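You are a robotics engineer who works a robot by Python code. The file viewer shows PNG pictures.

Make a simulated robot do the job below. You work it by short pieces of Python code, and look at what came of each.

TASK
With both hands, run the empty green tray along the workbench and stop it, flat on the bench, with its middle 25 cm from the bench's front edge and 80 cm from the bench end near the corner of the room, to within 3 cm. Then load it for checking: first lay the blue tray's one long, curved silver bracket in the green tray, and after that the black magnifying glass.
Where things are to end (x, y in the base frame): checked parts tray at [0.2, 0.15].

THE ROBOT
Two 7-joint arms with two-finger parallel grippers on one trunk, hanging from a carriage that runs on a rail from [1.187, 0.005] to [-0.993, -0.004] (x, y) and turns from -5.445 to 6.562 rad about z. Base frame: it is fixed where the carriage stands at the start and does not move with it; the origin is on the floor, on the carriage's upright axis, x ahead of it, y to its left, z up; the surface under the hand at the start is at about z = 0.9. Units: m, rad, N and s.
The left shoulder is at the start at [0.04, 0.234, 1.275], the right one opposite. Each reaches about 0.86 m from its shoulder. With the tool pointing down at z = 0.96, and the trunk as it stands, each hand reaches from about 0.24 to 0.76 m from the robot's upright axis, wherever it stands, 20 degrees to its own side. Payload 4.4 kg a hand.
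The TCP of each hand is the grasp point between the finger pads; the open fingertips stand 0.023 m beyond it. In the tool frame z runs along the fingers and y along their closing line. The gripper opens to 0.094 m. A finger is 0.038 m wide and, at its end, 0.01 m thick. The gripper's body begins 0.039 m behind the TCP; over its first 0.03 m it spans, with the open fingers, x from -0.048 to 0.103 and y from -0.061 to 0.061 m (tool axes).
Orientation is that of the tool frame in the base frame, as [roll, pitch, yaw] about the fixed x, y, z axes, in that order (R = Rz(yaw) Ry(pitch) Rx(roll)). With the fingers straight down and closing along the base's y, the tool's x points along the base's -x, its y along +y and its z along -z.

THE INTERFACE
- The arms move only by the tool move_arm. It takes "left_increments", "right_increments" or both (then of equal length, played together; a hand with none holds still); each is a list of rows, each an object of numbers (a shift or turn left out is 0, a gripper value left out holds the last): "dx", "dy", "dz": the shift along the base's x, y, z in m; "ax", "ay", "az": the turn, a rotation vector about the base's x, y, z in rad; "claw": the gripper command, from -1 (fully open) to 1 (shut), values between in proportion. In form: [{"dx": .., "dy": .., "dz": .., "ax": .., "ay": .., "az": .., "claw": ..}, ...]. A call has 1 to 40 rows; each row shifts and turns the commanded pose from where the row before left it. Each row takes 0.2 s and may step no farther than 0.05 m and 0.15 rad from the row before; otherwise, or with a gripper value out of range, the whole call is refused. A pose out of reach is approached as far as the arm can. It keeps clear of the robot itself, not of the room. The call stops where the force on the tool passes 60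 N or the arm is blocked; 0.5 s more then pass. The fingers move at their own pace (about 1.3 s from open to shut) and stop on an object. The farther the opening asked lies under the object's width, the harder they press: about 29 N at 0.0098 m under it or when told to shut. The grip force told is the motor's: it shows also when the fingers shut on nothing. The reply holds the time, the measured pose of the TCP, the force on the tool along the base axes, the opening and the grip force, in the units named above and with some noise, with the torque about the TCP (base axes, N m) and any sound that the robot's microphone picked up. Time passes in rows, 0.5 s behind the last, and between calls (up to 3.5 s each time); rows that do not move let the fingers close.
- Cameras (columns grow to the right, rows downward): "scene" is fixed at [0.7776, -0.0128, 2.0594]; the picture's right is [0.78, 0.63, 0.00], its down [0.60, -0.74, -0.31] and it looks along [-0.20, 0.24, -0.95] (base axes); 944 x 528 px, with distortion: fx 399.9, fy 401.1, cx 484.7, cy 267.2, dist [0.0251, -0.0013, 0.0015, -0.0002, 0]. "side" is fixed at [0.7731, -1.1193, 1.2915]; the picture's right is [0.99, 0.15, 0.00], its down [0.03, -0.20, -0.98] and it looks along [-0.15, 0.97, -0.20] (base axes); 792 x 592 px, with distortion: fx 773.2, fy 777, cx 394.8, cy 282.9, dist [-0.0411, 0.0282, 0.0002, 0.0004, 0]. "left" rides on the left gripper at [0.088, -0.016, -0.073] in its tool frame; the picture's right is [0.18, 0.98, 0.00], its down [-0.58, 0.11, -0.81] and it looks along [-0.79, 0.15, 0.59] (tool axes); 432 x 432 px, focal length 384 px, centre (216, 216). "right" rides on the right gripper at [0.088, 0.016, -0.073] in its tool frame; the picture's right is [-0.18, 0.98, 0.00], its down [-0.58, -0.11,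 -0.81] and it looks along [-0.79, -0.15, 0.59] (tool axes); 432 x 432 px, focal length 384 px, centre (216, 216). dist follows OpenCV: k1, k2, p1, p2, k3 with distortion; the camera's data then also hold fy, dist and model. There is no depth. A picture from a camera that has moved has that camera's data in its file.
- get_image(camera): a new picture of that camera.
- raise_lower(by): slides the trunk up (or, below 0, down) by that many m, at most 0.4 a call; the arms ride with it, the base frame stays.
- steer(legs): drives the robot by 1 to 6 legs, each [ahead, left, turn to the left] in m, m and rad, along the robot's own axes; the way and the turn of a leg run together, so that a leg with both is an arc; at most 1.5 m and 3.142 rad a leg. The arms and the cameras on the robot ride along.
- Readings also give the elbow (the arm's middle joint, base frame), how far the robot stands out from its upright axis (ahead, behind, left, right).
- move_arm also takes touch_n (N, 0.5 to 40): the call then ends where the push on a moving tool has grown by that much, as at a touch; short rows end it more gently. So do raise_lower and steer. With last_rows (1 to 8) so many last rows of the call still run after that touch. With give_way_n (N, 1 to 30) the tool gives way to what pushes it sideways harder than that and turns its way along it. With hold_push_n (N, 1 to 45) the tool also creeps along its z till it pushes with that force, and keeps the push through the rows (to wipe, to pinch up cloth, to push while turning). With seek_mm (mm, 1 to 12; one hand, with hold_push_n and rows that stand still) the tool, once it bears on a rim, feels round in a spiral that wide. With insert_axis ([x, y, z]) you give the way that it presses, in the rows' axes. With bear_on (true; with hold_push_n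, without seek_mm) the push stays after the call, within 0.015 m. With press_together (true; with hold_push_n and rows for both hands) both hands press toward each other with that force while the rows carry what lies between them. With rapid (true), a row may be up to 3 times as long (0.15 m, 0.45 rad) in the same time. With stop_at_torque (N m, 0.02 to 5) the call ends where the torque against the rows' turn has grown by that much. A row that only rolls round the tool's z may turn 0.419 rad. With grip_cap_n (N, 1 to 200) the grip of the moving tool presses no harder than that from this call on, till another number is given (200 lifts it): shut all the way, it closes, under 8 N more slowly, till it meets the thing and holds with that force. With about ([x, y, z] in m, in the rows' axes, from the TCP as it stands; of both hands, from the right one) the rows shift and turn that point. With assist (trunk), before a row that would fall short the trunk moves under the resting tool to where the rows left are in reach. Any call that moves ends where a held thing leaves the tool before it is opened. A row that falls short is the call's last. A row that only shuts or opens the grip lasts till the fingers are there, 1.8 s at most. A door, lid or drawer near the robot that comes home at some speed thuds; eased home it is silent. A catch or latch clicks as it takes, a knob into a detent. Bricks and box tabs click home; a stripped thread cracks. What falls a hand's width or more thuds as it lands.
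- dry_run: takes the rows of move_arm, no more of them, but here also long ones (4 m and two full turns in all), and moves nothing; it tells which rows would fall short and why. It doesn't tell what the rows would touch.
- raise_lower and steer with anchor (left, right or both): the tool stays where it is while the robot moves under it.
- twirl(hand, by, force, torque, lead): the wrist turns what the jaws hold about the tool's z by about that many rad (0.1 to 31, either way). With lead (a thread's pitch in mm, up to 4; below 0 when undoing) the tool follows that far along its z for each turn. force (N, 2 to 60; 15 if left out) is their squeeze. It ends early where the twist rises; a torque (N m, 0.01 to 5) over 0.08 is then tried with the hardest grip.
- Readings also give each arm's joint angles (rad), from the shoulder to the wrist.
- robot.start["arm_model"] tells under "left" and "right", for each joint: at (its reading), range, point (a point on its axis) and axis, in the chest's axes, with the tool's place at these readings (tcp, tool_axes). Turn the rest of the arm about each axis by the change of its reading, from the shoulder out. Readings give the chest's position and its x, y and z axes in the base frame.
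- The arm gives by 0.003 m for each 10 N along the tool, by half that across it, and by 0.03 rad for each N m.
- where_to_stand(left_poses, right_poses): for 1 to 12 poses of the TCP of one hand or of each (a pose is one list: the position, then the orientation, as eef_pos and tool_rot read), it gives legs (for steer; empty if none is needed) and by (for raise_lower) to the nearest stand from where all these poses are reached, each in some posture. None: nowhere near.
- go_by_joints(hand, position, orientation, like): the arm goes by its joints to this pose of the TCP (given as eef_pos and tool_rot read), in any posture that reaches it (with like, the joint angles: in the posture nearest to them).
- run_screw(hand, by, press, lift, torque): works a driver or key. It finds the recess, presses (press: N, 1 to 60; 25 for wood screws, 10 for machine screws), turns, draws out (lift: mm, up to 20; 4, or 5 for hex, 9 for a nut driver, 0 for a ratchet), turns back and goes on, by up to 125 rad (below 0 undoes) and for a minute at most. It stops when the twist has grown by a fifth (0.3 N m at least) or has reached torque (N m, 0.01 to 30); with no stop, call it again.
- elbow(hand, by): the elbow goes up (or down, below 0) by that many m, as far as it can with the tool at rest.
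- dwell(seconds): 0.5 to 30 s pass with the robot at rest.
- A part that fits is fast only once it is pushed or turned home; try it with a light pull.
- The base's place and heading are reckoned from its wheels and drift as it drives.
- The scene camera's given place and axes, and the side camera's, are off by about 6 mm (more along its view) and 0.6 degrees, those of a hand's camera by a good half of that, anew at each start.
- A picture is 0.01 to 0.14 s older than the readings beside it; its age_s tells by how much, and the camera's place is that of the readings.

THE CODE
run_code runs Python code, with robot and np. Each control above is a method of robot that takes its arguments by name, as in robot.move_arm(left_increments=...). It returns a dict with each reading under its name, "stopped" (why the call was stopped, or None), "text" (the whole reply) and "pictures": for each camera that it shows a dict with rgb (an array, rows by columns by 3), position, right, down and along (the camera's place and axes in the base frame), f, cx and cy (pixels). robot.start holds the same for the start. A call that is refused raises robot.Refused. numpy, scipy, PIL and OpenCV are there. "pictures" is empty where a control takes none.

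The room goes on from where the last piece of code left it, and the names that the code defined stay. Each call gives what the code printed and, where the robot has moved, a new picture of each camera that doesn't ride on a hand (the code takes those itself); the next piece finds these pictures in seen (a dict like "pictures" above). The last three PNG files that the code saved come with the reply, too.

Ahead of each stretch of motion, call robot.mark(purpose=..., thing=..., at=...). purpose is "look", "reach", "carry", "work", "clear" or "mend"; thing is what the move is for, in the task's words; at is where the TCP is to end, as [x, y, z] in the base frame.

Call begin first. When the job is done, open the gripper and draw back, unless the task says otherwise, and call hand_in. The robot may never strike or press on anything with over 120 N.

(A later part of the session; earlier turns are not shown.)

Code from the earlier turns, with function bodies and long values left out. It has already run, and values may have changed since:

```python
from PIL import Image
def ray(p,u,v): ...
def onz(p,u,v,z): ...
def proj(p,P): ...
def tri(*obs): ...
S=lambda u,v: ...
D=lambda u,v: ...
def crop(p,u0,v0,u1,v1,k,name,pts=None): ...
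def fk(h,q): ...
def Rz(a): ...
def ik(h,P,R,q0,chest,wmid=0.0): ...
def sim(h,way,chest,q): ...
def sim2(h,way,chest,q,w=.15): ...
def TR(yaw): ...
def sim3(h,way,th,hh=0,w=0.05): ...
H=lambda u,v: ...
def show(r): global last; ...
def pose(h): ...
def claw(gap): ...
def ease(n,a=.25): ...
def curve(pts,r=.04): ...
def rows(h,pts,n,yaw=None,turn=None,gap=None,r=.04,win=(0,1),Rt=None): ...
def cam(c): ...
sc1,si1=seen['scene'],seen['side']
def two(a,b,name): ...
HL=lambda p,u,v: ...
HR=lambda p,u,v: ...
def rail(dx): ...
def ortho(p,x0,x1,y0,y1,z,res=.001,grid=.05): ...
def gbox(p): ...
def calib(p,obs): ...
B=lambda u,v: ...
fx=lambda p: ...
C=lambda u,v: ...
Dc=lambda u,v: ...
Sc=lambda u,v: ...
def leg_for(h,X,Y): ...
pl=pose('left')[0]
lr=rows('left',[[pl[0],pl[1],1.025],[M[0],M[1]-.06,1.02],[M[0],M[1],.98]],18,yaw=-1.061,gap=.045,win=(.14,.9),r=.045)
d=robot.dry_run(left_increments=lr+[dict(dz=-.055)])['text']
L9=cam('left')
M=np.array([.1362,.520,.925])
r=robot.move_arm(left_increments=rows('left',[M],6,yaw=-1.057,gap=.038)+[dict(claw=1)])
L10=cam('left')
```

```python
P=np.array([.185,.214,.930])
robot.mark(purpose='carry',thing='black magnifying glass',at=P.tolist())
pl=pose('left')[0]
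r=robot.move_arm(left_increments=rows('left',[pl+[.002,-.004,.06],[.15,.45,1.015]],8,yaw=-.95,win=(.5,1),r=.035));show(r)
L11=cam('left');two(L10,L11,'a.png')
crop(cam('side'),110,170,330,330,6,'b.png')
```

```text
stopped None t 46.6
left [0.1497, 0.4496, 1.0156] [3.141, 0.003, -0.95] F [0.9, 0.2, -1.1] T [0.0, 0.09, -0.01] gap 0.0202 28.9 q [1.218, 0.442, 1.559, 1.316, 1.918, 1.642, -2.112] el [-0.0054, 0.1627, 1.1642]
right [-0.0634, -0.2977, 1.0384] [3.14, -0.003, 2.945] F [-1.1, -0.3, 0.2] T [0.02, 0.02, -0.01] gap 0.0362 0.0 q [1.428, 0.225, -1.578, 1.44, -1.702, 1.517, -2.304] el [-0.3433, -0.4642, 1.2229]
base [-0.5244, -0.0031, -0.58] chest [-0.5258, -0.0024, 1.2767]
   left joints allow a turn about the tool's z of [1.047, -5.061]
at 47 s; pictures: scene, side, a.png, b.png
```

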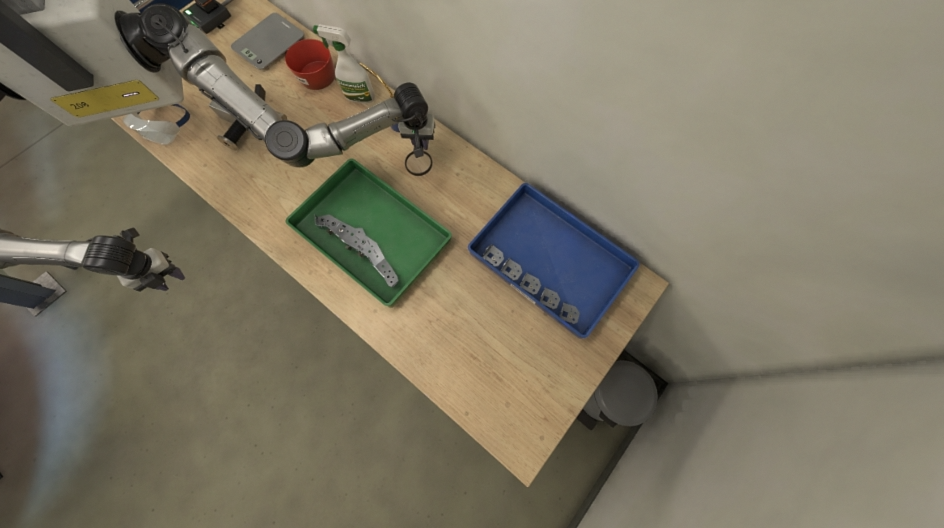

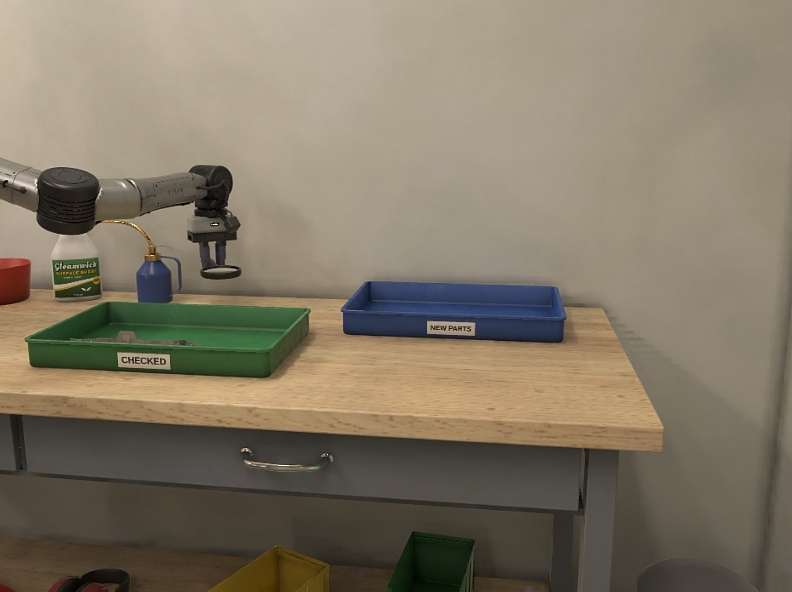

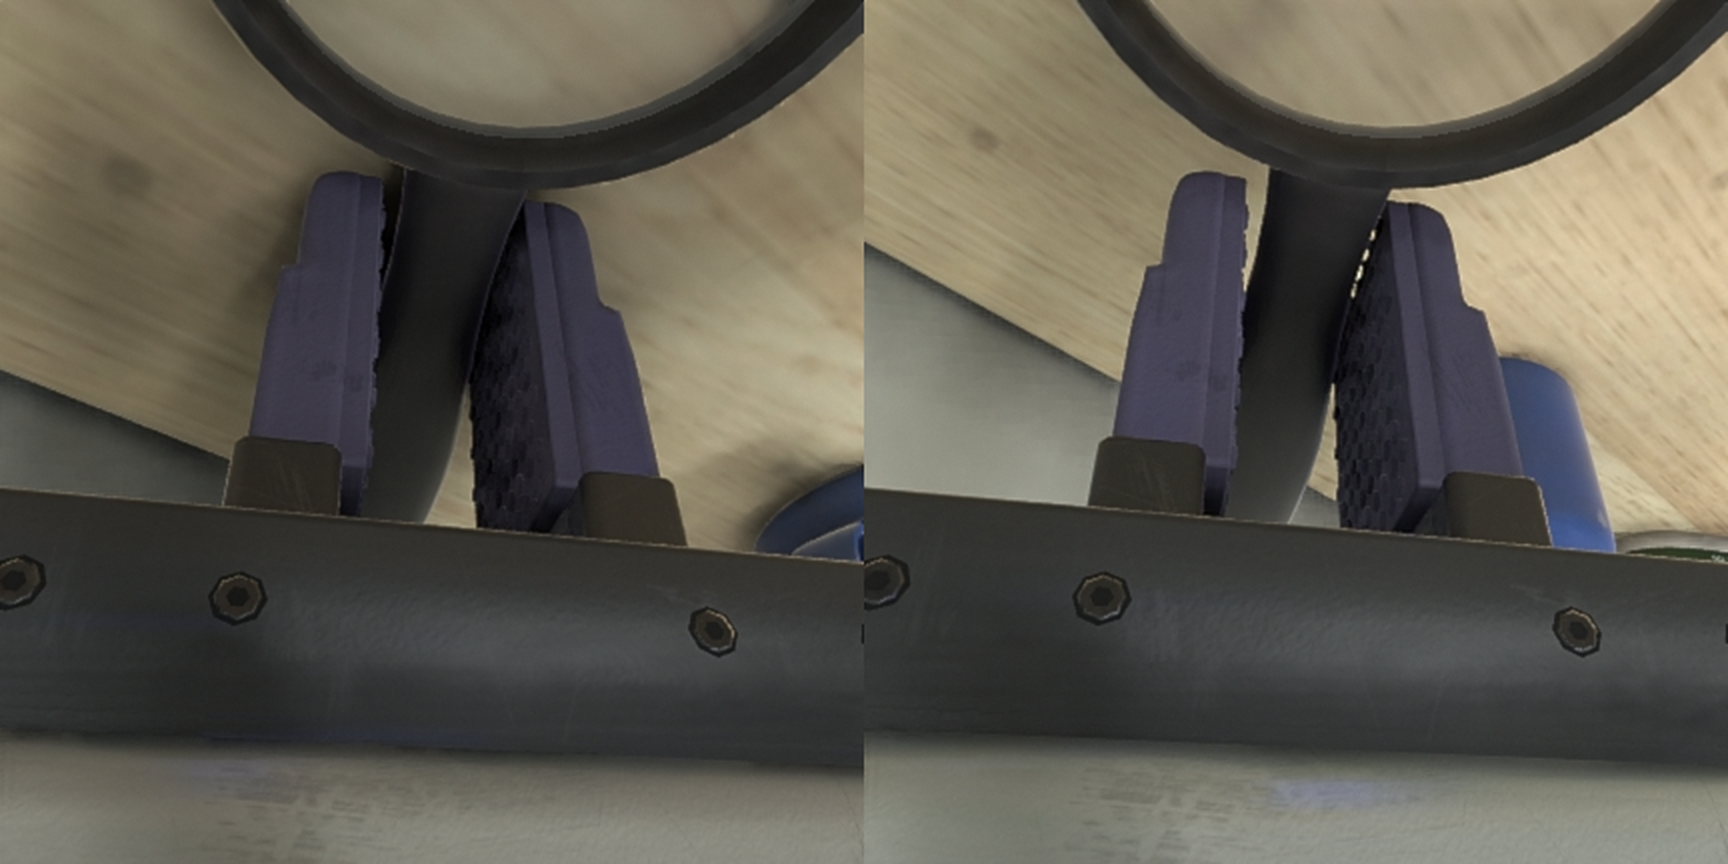

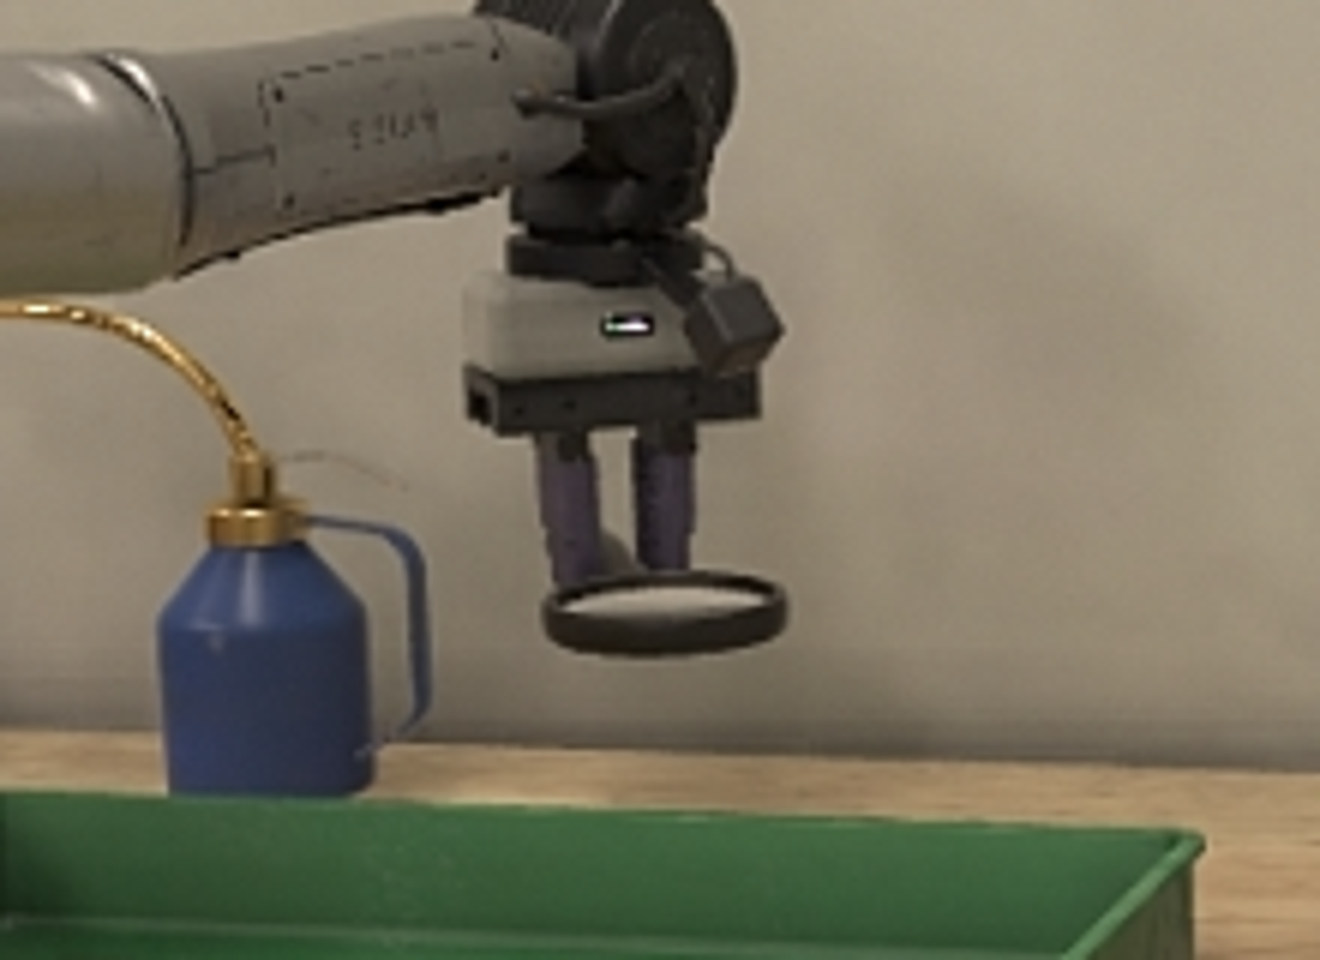

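```python
lr=rows('left',[[P[0],P[1],1.015],P+[0,0,.007]],14,yaw=-.08,win=(0,.75),r=.04)
d=robot.dry_run(left_increments=lr)['text'];assert 'every row' in d,d
r=robot.move_arm(left_increments=lr);show(r)
assert r['stopped'] is None
r=robot.move_arm(left_increments=[dict(dz=-.003),dict(dz=-.002),dict(dz=-.002),dict(dz=-.002),dict(dz=-.002),dict(dz=-.001)],touch_n=3);show(r)
L12=cam('left');two(L11,L12,'a.png')
```

```text
stopped None t 49.8
left [0.1857, 0.2153, 0.9365] [-3.139, -0.005, -0.083] F [0.1, 0.5, -1.2] T [0.03, 0.04, 0.0] gap 0.0202 28.8 q [1.232, -0.017, 1.635, 1.386, 1.895, 1.442, -0.906] el [-0.0566, -0.0025, 1.1493]
right [-0.0634, -0.2977, 1.0384] [3.14, -0.003, 2.945] F [-0.2, -0.3, -0.2] T [-0.03, -0.01, 0.01] gap 0.0362 0.0 q [1.429, 0.225, -1.578, 1.44, -1.702, 1.517, -2.304] el [-0.3433, -0.4642, 1.2229]
base [-0.5244, -0.0031, -0.58] chest [-0.5258, -0.0024, 1.2763]
   left joints allow a turn about the tool's z of [2.618, -3.84]
stopped stopped in row 5 (left hand): the force on the tool changed by as much as was asked; the commanded pose now lies on the row's line, as far along as the tool got t 51.3
left [0.186, 0.2151, 0.9305] [-3.141, -0.006, -0.083] F [0.1, 0.4, -0.2] T [-0.03, -0.03, 0.04] gap 0.0202 28.9 q [1.223, -0.017, 1.641, 1.381, 1.904, 1.433, -0.904] el [-0.0555, -0.0001, 1.1484]
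right [-0.0632, -0.2976, 1.0383] [3.14, -0.003, 2.945] F [-1.0, 0.3, -0.1] T [0.0, -0.03, 0.01] gap 0.0362 0.0 q [1.429, 0.225, -1.578, 1.44, -1.702, 1.517, -2.304] el [-0.3433, -0.4642, 1.2229]
base [-0.5244, -0.0031, -0.58] chest [-0.5257, -0.0023, 1.2762]
   left joints allow a turn about the tool's z of [2.618, -3.84]
   stopped in row 5 (left hand) the force on the tool changed by as much as was asked; the commanded pose now lies on the row's line, as far along as the tool got
at 51 s; pictures: scene, side, a.png
```

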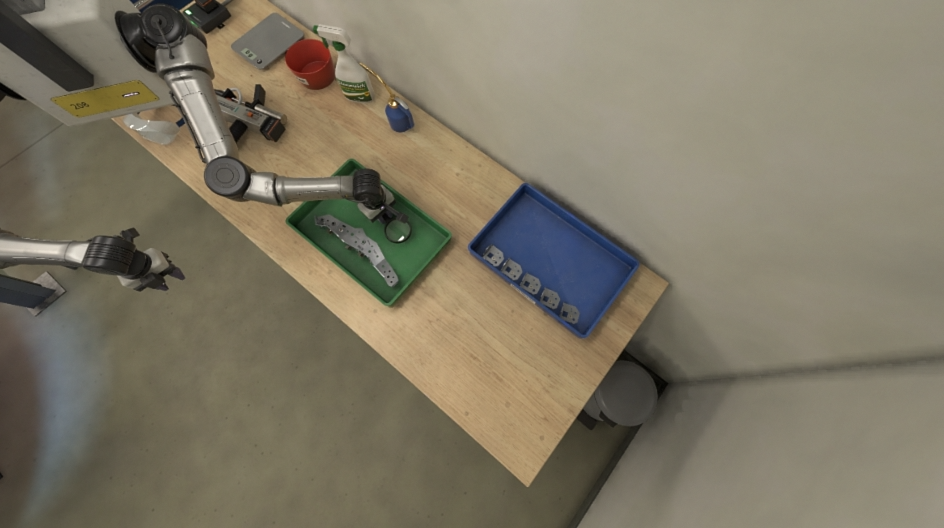

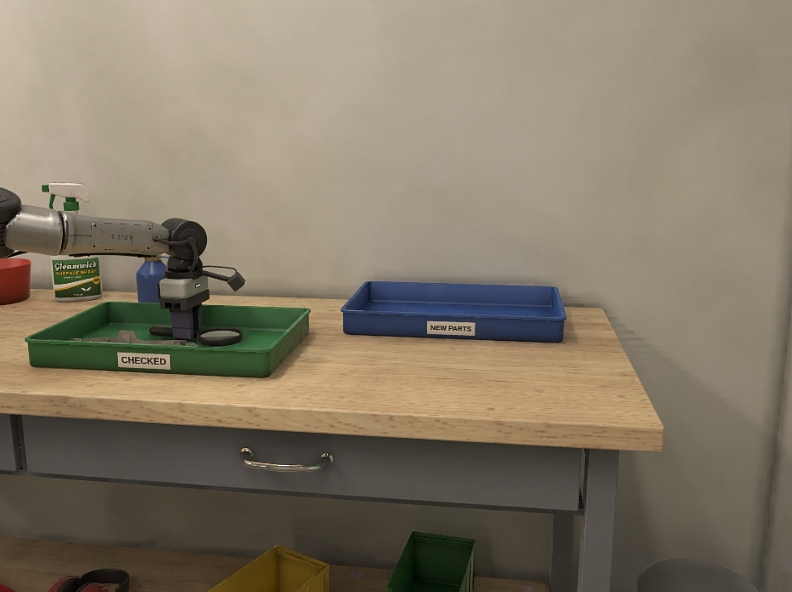

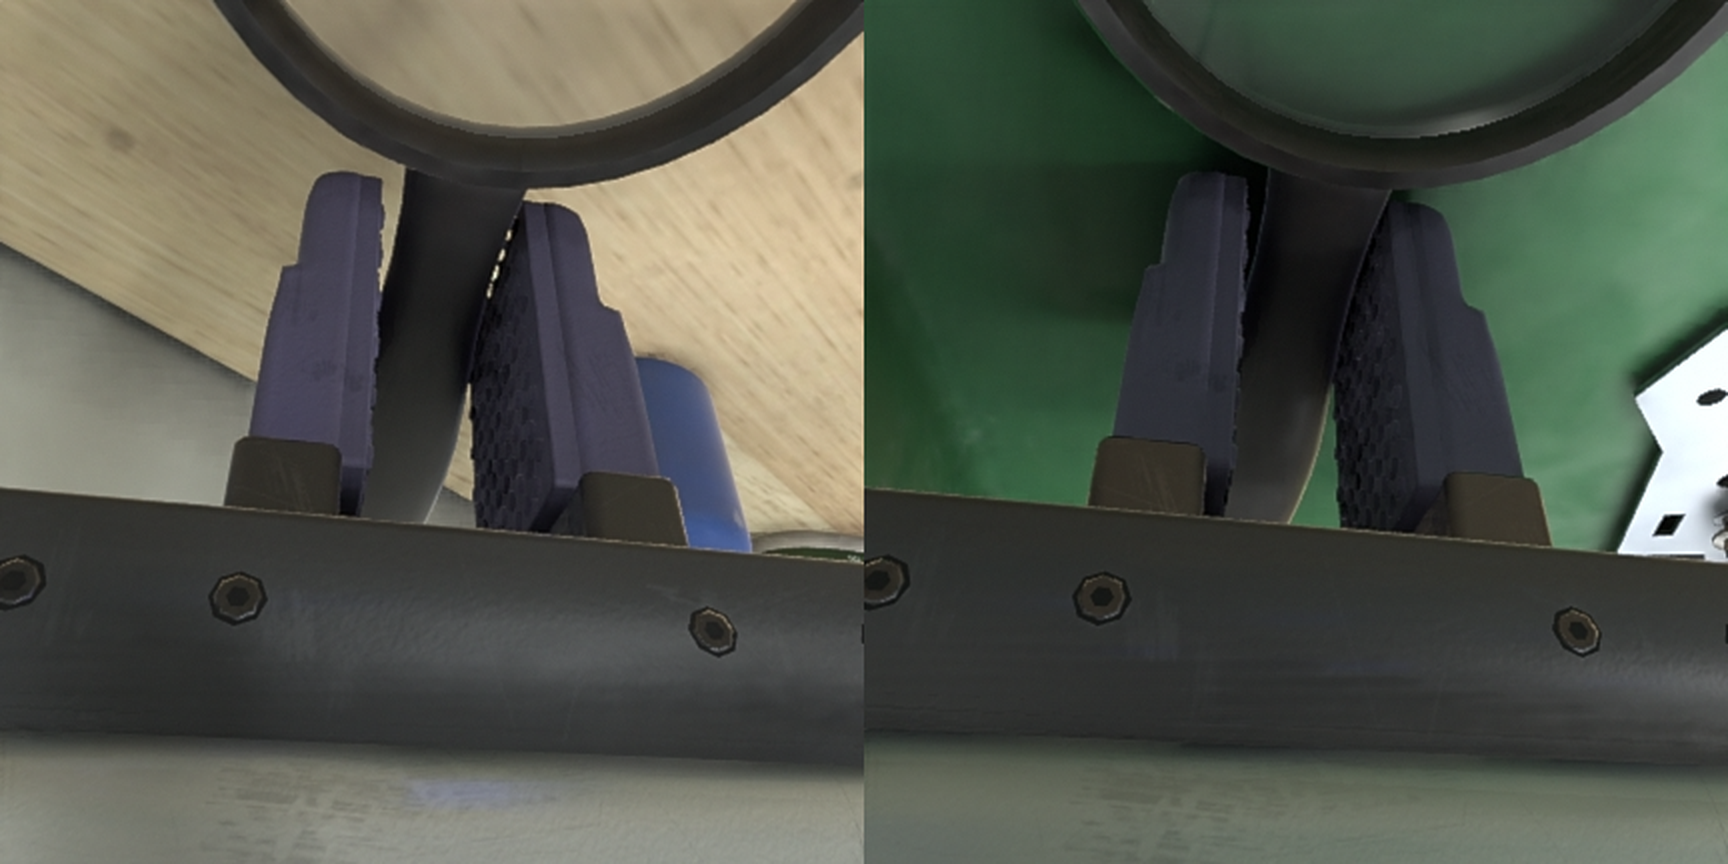

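```python
pl=pose('left')[0];E=[.14,.215,1.12]
lr=rows('left',[pl+[0,0,.09],E],9,gap=.094,r=.04)
for k in range(3): lr[k]['claw']=claw(.045)
robot.mark(purpose='clear',thing='black magnifying glass',at=E)
r=robot.move_arm(left_increments=[dict(claw=claw(.045))]+lr);show(r)
p=cam('scene');print(gbox(p),gbox(fx(p)))
Image.fromarray(ortho(fx(p),-.1,1.05,-.17,.62,.95,.0008)).save('a.png')
Image.fromarray(np.hstack([sc1['rgb'][0:350,170:680],p['rgb'][0:350,170:680]])).resize((1836,630),Image.LANCZOS).save('b.png')
crop(cam('side'),0,250,340,400,5,'c.png')
```

```text
stopped None t 54.4
left [0.1394, 0.2141, 1.1194] [-3.139, -0.006, -0.083] F [0.1, 0.4, -0.6] T [0.0, -0.03, -0.01] gap 0.0938 0.0 q [1.468, -0.115, 1.44, 1.721, 1.658, 1.698, -1.098] el [-0.0603, -0.0449, 1.2455]
right [-0.0632, -0.2976, 1.0384] [3.14, -0.003, 2.945] F [0.2, 0.8, 0.4] T [0.04, 0.01, -0.06] gap 0.0362 0.1 q [1.429, 0.225, -1.578, 1.44, -1.702, 1.517, -2.304] el [-0.3433, -0.4642, 1.2229]
base [-0.5244, -0.0031, -0.58] chest [-0.5257, -0.0023, 1.2763]
   left joints allow a turn about the tool's z of [1.92, -4.014]
((0.197724387049675, 0.1455920785665512), (0.4321445822715759, 0.28854677081108093), 0.516164243221283) ((0.2023560255765915, 0.15109798312187195), (0.4312131702899933, 0.2880944311618805), 0.646165668964386)
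at 54 s; pictures: scene, side, a.png, b.png, c.png
```

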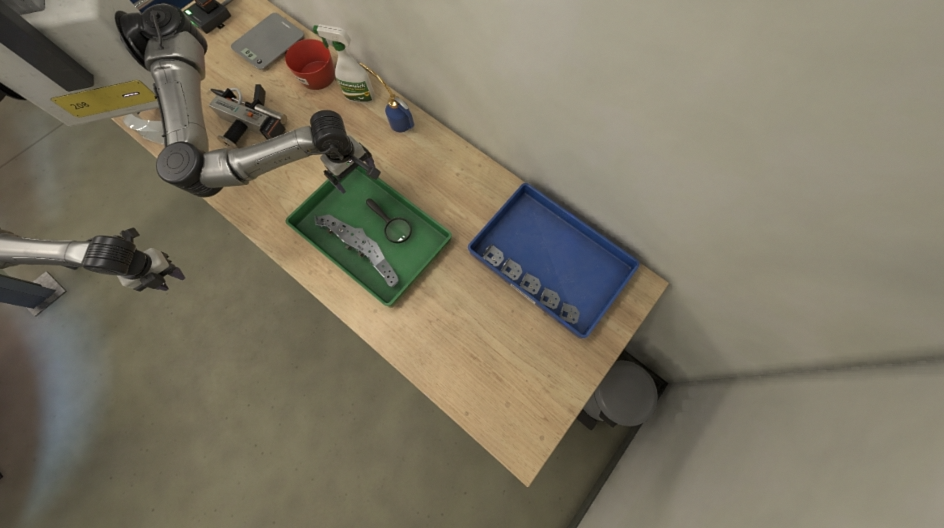

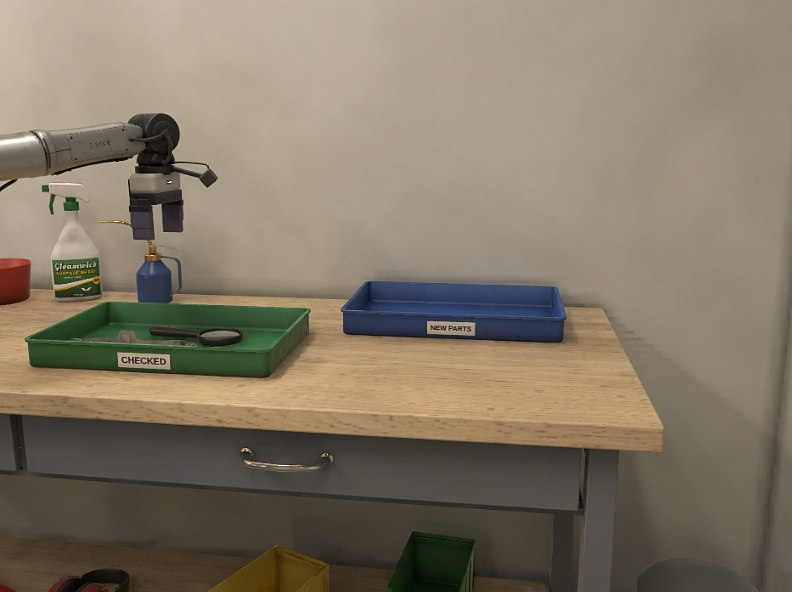

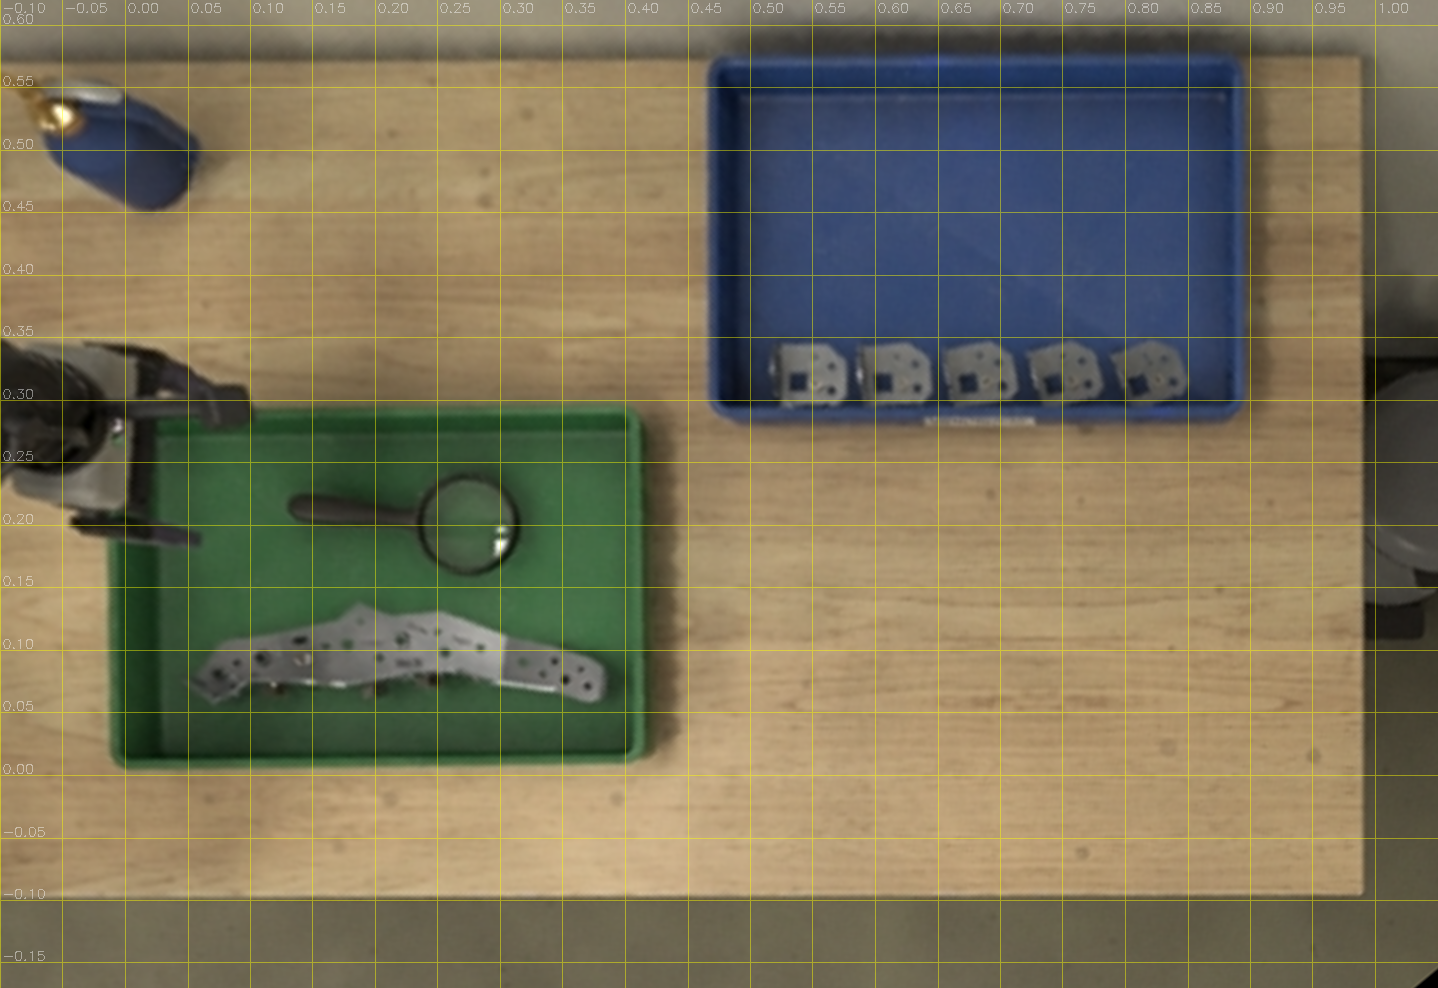

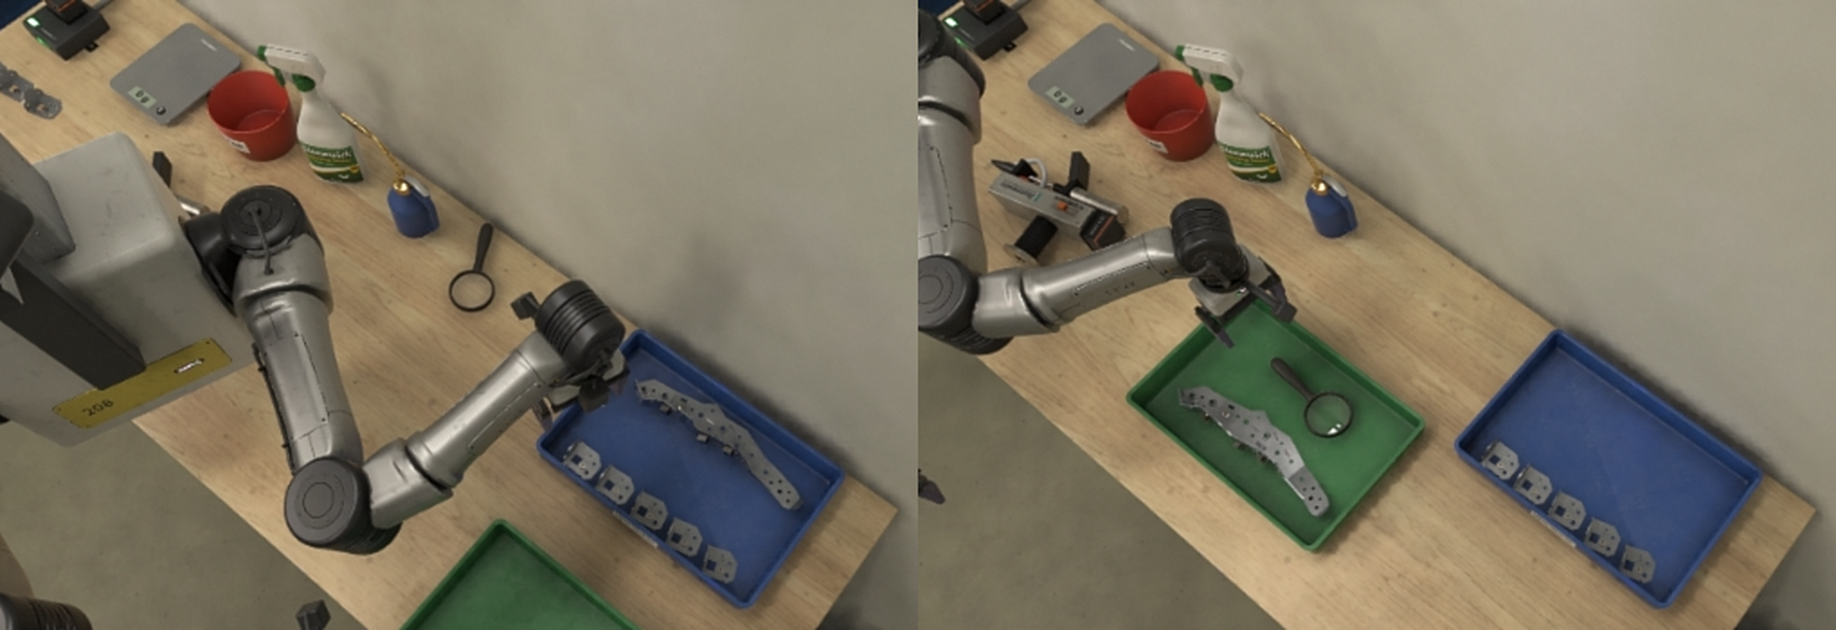

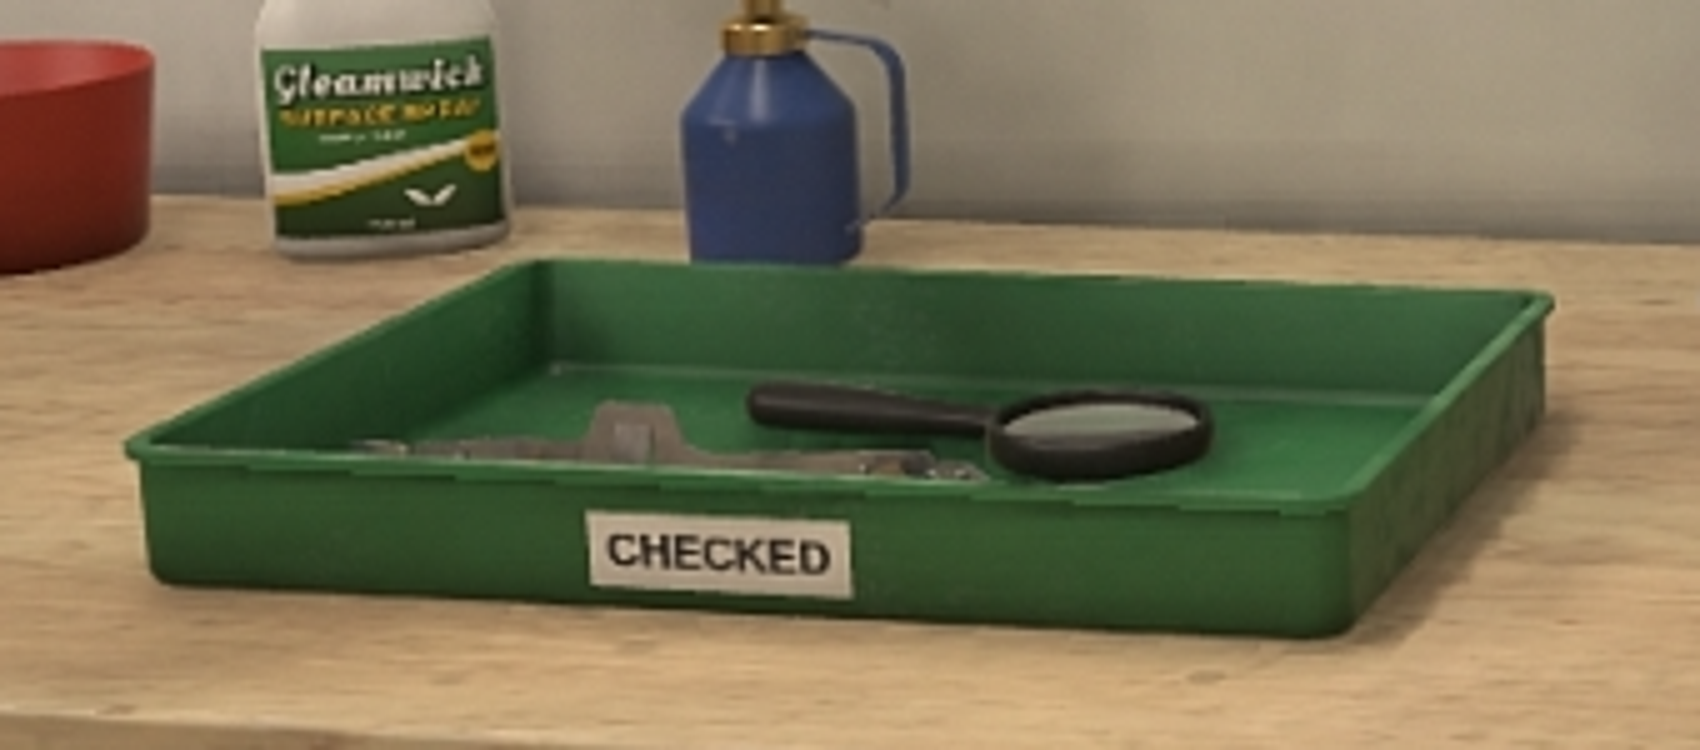

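Request:
hand_in()

```text
Handed in.
```

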